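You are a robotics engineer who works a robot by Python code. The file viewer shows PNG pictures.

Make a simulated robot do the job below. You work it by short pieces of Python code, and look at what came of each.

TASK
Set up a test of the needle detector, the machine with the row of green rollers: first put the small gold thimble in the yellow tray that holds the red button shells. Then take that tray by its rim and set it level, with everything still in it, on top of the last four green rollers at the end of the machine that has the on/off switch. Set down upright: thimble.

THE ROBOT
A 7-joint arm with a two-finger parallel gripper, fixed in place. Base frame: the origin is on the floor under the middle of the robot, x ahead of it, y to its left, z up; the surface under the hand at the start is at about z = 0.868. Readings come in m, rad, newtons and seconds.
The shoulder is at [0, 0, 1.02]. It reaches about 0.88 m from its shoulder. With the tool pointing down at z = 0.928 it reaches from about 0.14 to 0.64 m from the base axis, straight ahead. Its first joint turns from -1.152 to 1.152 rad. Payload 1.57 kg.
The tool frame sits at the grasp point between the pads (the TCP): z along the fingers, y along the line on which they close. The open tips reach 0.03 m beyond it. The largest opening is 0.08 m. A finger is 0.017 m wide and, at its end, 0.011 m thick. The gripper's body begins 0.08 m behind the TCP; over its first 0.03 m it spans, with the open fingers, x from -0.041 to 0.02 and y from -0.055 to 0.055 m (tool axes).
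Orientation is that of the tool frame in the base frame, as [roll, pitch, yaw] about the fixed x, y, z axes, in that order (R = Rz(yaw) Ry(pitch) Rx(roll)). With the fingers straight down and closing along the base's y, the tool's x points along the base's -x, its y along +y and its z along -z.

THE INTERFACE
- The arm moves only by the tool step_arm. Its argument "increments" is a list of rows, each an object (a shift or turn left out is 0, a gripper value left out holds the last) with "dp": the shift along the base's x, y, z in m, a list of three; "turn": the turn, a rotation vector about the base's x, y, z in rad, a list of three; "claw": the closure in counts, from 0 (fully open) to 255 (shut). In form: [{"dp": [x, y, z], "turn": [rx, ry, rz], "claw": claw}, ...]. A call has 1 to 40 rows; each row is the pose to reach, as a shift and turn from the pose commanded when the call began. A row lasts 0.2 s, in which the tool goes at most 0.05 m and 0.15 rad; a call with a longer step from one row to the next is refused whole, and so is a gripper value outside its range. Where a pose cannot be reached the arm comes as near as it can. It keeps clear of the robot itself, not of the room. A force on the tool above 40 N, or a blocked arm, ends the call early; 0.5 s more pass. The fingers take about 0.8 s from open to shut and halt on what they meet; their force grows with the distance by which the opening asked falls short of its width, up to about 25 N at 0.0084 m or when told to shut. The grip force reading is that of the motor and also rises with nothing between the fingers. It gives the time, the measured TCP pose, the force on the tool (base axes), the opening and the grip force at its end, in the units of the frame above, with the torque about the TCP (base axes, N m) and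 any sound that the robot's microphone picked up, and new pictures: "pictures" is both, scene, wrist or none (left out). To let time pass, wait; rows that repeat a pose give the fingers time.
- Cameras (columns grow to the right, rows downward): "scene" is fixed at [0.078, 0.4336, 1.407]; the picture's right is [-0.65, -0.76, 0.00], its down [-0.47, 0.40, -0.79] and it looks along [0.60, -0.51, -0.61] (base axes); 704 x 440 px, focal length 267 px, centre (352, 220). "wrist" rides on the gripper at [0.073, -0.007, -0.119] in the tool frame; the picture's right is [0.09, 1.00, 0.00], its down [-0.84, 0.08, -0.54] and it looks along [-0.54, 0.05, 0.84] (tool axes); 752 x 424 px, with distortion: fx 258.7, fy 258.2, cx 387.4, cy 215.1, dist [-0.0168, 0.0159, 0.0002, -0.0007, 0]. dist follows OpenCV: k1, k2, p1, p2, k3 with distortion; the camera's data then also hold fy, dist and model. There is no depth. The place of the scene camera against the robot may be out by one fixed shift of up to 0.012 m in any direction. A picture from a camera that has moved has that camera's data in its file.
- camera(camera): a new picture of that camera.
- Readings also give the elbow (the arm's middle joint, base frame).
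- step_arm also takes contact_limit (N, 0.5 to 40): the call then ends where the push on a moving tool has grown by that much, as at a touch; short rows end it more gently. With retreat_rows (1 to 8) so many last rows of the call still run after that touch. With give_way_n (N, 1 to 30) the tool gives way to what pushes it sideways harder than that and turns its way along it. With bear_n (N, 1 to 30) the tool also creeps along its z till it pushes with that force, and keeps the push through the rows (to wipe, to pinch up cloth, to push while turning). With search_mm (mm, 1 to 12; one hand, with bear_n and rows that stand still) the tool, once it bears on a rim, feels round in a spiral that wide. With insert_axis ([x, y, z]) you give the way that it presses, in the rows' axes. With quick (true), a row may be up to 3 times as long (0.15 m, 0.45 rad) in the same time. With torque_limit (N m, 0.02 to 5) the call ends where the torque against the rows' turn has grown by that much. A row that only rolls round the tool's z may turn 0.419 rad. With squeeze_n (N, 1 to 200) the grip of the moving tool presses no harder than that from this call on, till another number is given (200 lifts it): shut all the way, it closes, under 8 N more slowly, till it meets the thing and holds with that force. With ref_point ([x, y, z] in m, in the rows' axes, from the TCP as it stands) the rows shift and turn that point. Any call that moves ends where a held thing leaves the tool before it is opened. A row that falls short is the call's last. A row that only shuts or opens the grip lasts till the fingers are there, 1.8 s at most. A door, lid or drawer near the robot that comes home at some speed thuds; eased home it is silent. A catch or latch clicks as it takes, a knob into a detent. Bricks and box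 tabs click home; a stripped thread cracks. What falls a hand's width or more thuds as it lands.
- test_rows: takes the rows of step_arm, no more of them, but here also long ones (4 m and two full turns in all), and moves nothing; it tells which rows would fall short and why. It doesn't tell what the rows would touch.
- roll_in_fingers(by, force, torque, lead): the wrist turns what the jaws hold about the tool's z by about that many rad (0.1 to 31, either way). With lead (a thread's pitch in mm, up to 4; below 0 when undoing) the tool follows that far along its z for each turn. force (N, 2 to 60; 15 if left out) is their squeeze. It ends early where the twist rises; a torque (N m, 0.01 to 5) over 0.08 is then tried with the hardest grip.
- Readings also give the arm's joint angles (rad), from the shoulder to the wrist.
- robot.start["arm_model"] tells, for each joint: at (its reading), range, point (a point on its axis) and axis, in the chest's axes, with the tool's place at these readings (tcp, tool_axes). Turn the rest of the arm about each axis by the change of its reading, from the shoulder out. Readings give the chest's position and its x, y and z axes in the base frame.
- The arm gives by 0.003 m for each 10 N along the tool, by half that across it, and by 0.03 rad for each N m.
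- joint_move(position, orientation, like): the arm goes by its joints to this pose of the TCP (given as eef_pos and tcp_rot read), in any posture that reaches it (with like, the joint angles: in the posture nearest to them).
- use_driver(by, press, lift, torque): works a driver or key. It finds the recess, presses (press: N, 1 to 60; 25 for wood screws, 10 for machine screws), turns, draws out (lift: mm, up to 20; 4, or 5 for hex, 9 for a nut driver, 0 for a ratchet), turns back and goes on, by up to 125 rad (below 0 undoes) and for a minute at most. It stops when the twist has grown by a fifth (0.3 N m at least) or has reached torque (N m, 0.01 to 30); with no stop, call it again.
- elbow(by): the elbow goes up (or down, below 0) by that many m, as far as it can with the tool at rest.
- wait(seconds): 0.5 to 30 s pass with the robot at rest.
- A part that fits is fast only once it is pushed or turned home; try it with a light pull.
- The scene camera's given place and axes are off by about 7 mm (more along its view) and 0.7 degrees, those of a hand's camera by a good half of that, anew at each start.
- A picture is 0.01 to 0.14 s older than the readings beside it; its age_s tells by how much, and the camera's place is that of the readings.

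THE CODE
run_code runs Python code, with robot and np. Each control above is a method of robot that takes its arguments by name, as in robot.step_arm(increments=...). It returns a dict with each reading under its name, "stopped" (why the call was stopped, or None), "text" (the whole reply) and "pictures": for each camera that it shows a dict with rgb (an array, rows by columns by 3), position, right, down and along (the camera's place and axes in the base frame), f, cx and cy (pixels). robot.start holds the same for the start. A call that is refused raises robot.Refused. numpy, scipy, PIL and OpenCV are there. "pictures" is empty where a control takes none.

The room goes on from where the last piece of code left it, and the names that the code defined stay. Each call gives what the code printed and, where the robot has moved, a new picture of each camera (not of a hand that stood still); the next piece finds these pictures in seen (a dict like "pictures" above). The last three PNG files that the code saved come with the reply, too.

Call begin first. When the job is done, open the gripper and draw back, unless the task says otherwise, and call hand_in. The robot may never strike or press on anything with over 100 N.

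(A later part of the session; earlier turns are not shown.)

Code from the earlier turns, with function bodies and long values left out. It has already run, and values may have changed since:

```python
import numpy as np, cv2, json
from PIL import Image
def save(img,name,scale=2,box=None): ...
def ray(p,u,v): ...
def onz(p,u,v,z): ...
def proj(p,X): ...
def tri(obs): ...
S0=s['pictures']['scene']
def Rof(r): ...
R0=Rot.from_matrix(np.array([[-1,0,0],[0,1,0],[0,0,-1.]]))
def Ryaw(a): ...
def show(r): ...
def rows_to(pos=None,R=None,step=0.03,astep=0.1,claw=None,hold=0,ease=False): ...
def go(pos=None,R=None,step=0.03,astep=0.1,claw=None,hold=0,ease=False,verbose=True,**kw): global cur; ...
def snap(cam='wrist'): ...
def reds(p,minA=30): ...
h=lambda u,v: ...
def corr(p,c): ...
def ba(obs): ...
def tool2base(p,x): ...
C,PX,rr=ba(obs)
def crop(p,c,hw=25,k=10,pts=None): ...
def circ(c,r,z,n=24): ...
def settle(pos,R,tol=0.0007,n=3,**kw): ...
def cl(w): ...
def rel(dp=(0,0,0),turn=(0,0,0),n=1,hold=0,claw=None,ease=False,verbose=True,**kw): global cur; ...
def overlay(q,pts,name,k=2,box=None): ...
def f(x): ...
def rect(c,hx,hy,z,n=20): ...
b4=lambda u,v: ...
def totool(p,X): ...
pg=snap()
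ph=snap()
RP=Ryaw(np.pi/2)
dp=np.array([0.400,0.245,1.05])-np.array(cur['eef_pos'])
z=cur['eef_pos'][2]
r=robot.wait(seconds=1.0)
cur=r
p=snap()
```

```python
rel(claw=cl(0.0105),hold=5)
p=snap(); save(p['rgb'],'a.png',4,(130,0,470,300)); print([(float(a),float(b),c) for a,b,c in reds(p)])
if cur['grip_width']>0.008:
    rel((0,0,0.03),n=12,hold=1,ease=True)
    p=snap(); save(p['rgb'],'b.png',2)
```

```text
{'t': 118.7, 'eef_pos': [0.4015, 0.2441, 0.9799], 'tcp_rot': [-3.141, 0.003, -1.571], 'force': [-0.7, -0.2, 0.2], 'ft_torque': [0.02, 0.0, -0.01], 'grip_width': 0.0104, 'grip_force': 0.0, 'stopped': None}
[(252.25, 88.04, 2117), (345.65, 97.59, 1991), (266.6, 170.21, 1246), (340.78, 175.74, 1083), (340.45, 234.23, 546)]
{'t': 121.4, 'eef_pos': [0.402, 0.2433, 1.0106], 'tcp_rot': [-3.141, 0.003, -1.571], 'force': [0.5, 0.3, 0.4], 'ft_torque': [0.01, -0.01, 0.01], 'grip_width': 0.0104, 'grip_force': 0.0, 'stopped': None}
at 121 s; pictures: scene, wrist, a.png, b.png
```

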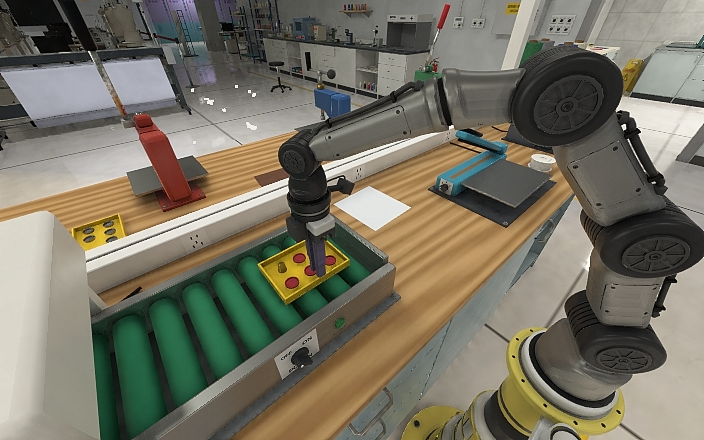

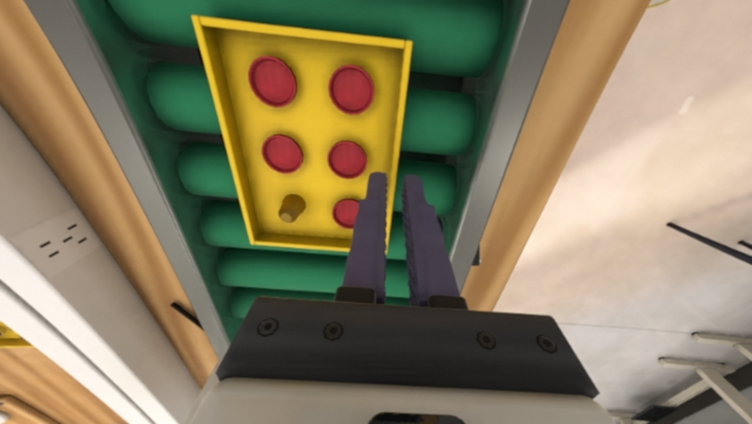

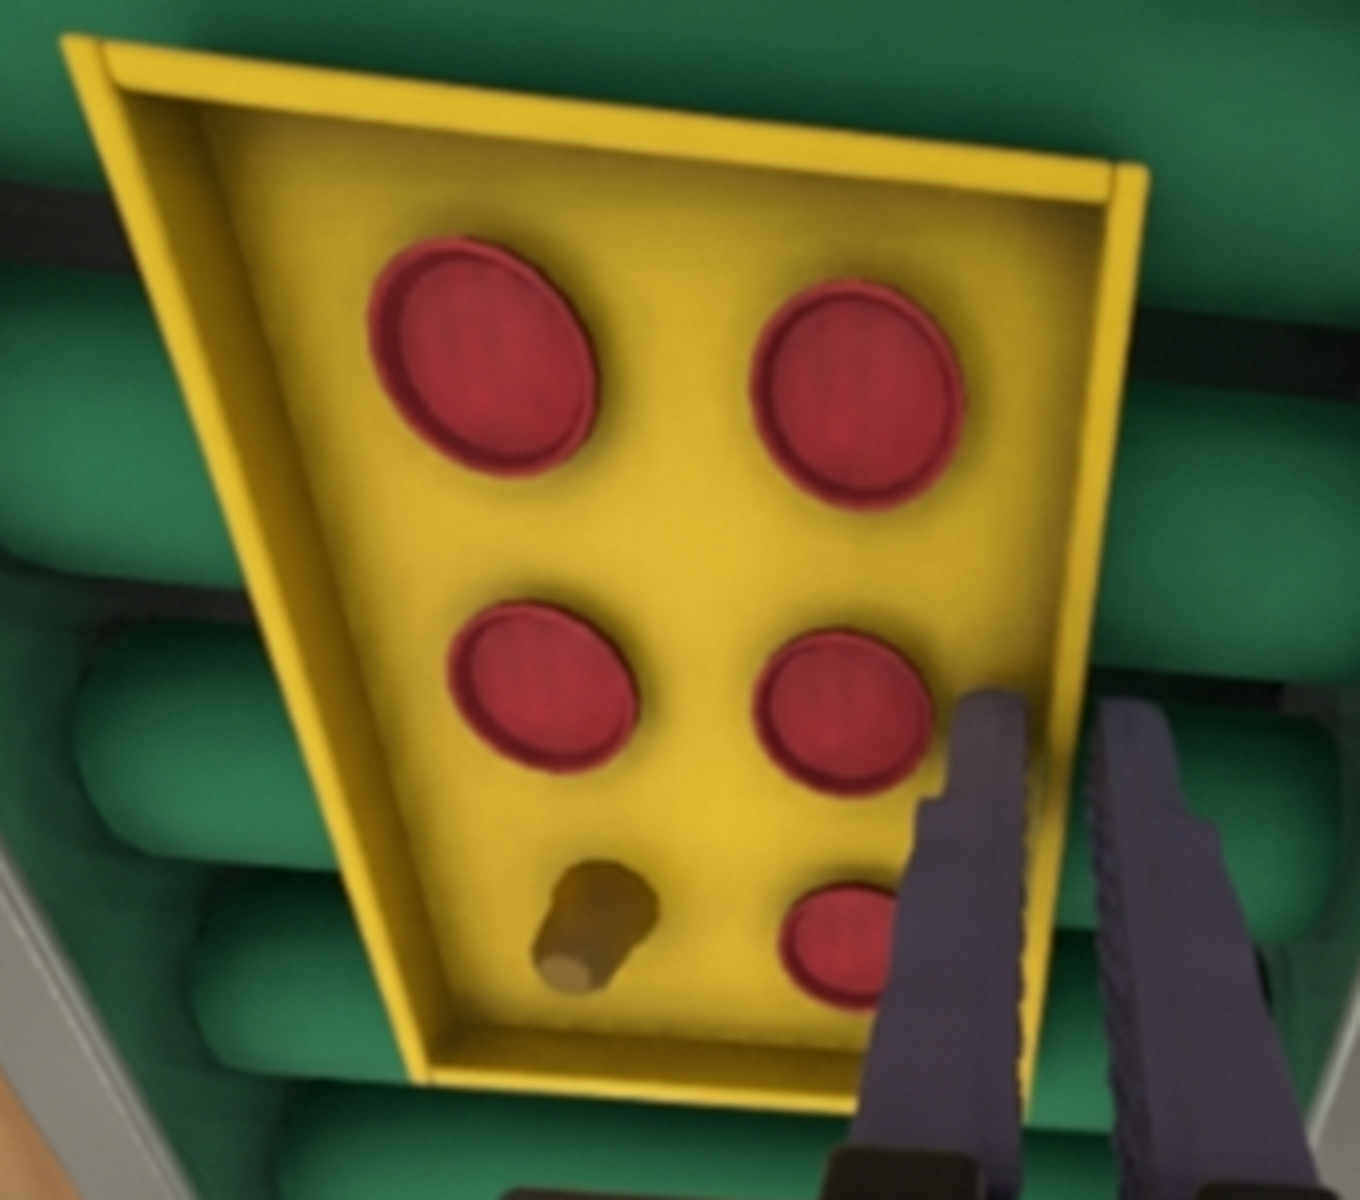

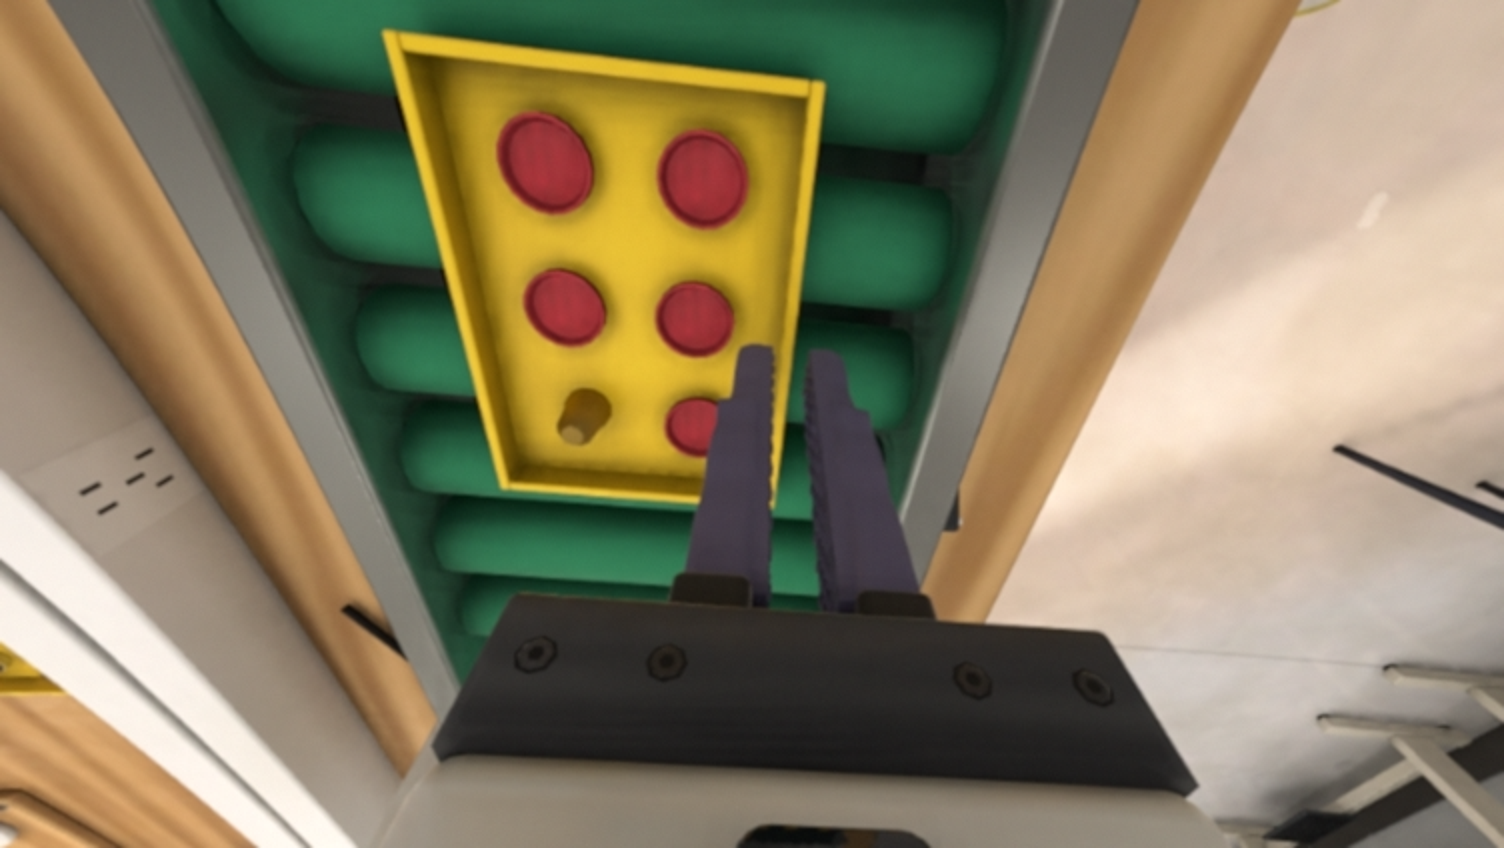

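```python
rel((0,0,0.08),n=6,ease=True,verbose=False)
go([0.42,0.235,1.11],R0,claw=0,hold=2); f1=snap()
go([0.38,0.12,1.16],R0,hold=2); f2=snap()
r=robot.wait(seconds=6); cur=r; f3=snap(); sc=snap('scene')
for f_ in (f1,f2,f3): print([(float(a),float(b),c) for a,b,c in reds(f_)])
R1=sorted(reds(f1),key=lambda t:t[0]); 
for f_ in (f1,f3):
    print(np.array([onz(corr(f_,C),a,b,0.946) for a,b,c in reds(f_) if b<260]))
overlay(corr(f1,C),rect([0.4595,0.2445],0.06,0.08,0.955,8),'a.png',2)
save(f3['rgb'],'b.png',2)
Image.fromarray(np.hstack([cv2.resize(x['rgb'][200:390,230:410],None,fx=4,fy=4,interpolation=cv2.INTER_CUBIC) for x in (S0,sc)])).save('c.png')
```

```text
{'t': 126.7, 'eef_pos': [0.4199, 0.234, 1.1091], 'tcp_rot': [3.136, 0.004, 3.135], 'force': [-0.1, -0.2, -0.3], 'ft_torque': [0.0, 0.0, 0.03], 'grip_width': 0.0799, 'grip_force': 0.1, 'stopped': None}
{'t': 128.2, 'eef_pos': [0.3823, 0.1186, 1.1597], 'tcp_rot': [-3.138, -0.006, -3.136], 'force': [0.6, 0.8, -0.1], 'ft_torque': [0.0, -0.02, -0.01], 'grip_width': 0.0799, 'grip_force': 0.1, 'stopped': None}
[(353.34, 140.06, 439), (396.7, 145.92, 417), (439.55, 147.76, 419), (352.48, 181.23, 328), (392.32, 184.23, 320)]
[(441.49, 165.82, 251), (475.21, 171.18, 247), (509.52, 172.57, 235), (434.04, 197.71, 199)]
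[(441.58, 165.68, 253), (475.33, 171.11, 250), (509.76, 172.57, 241), (434.1, 197.74, 200)]
[[0.4329 0.1929 0.946 ]
 [0.4352 0.2409 0.946 ]
 [0.433  0.2886 0.946 ]
 [0.4827 0.1927 0.946 ]
 [0.4825 0.2406 0.946 ]]
[[0.4331 0.1923 0.946 ]
 [0.4361 0.2403 0.946 ]
 [0.4333 0.2883 0.946 ]
 [0.4832 0.1918 0.946 ]]
at 134 s; pictures: scene, wrist, a.png, b.png, c.png
```

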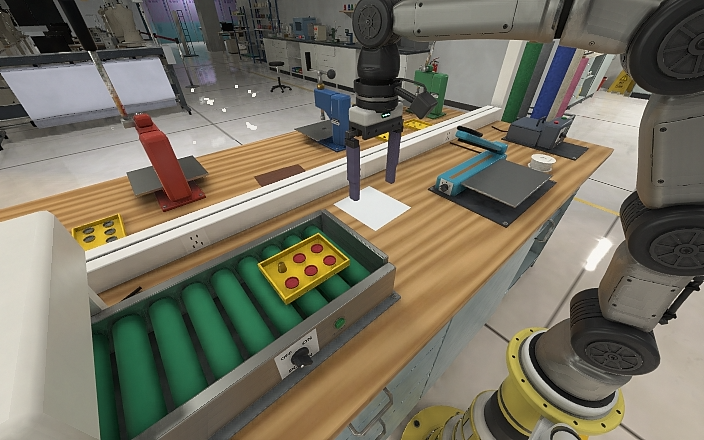

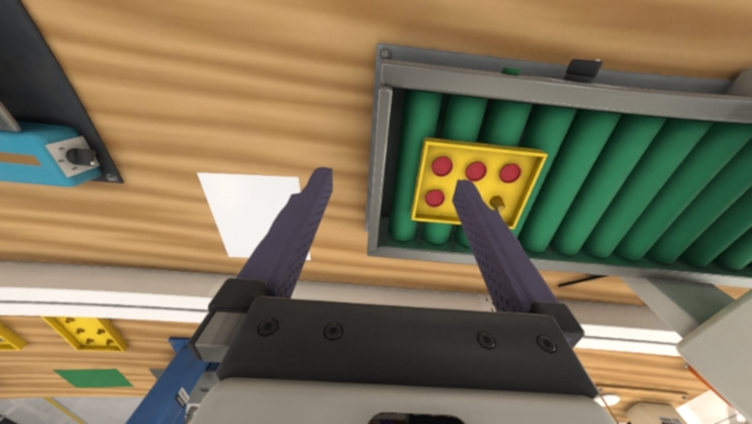

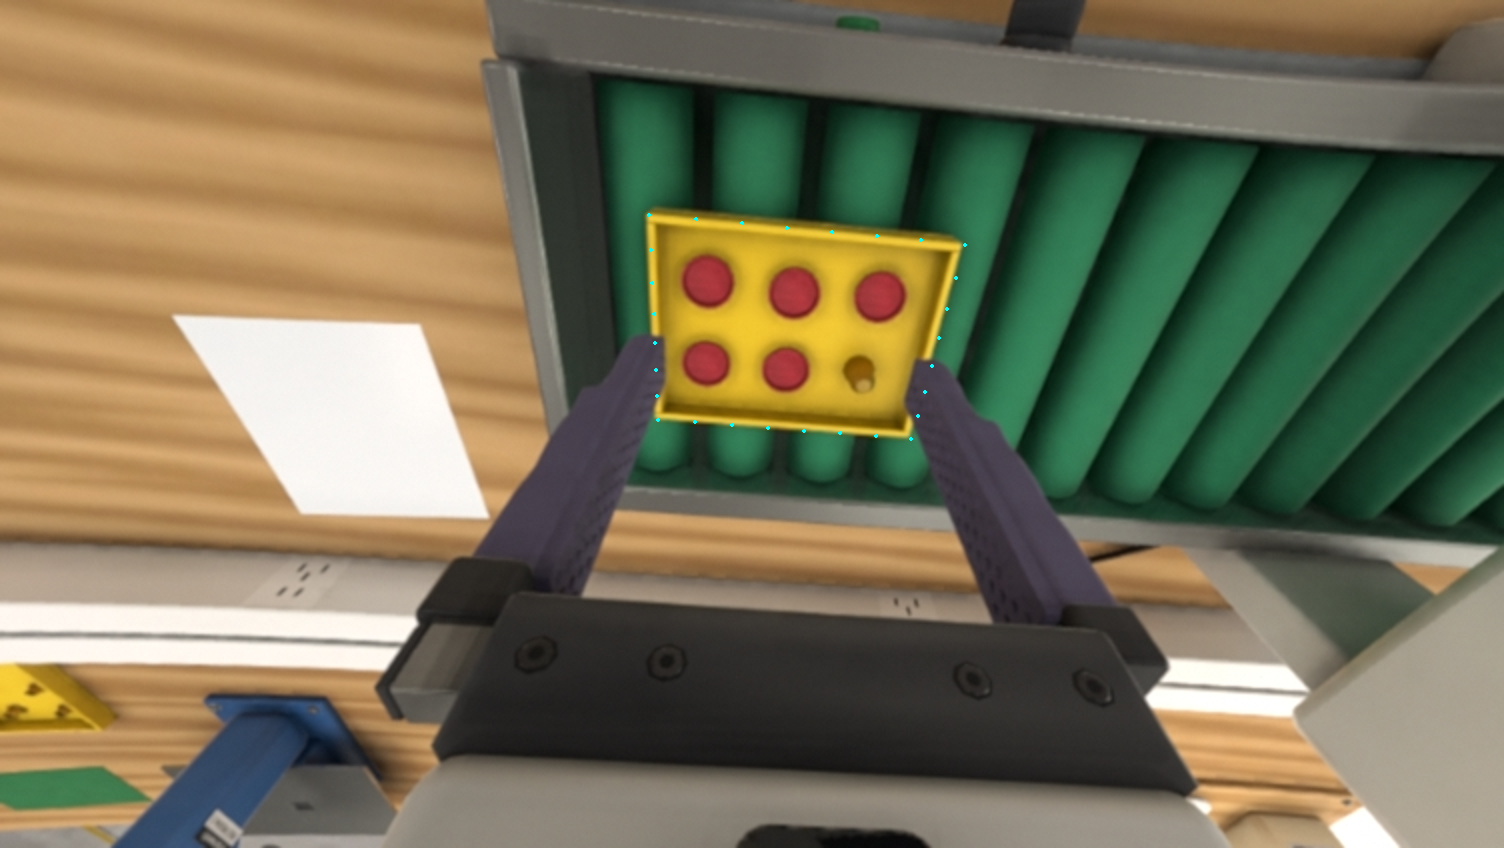

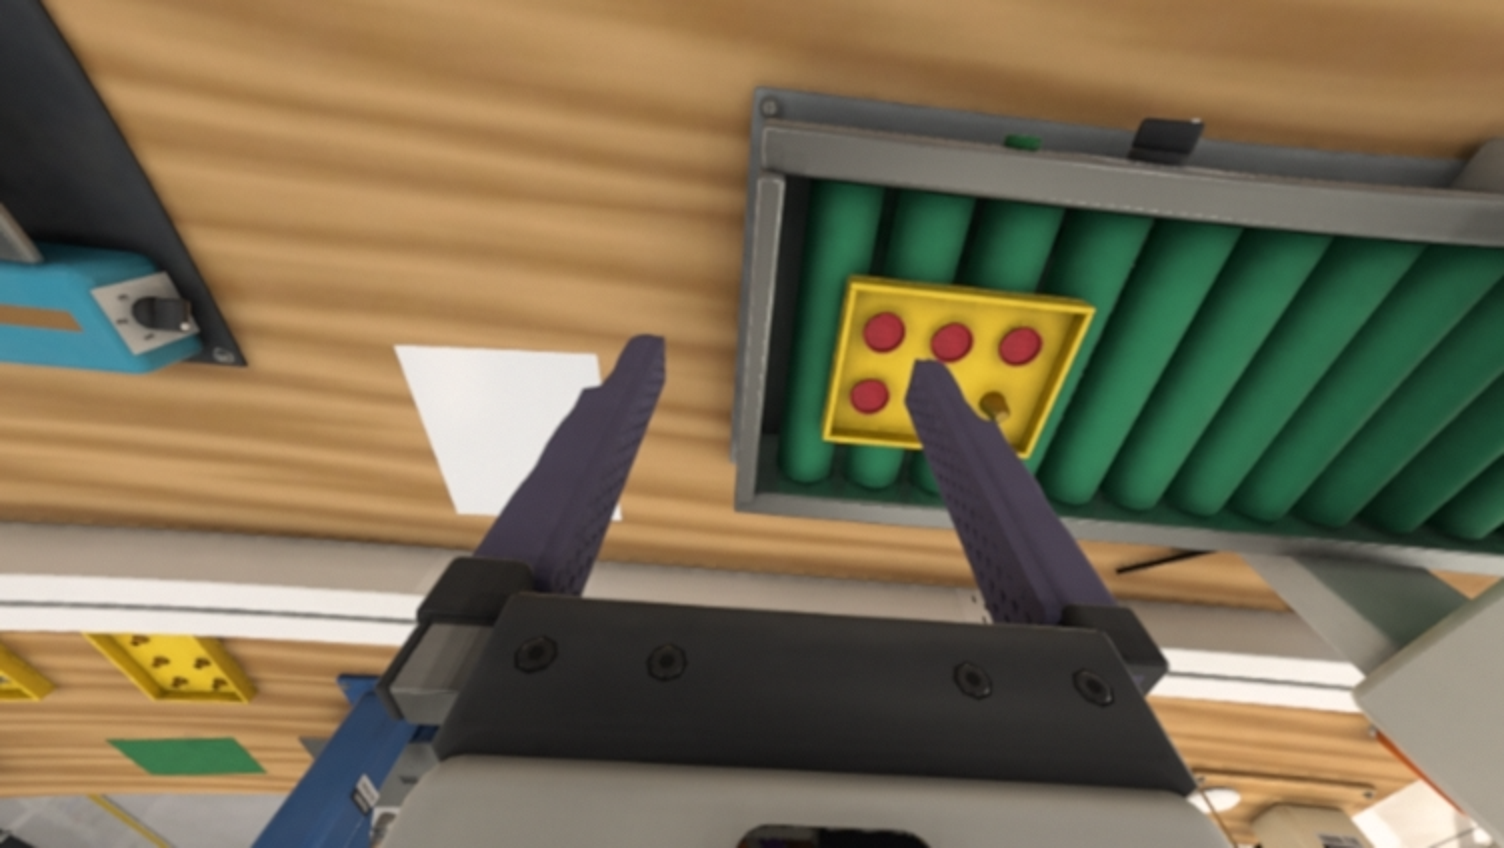

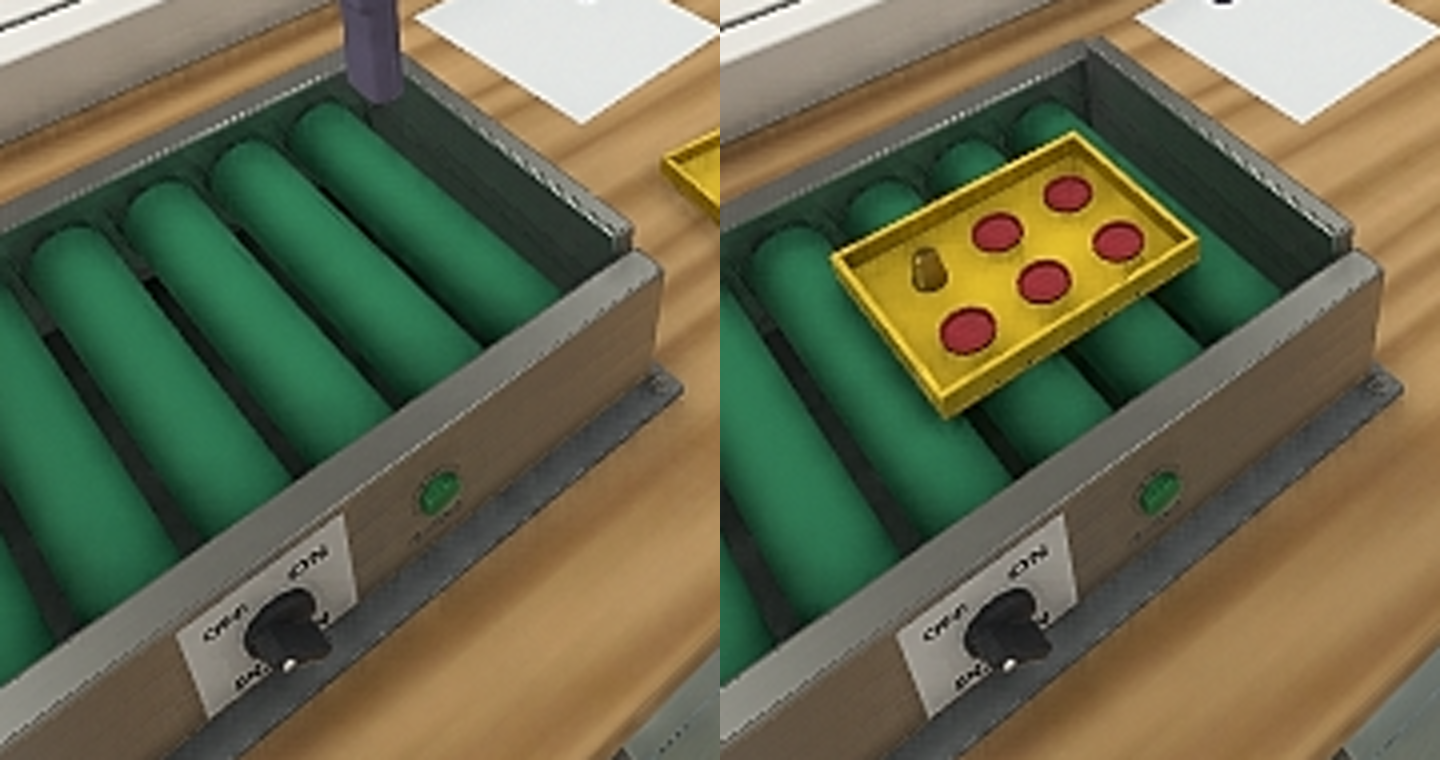

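Request:
hand_in()

```text
Handed in.
```

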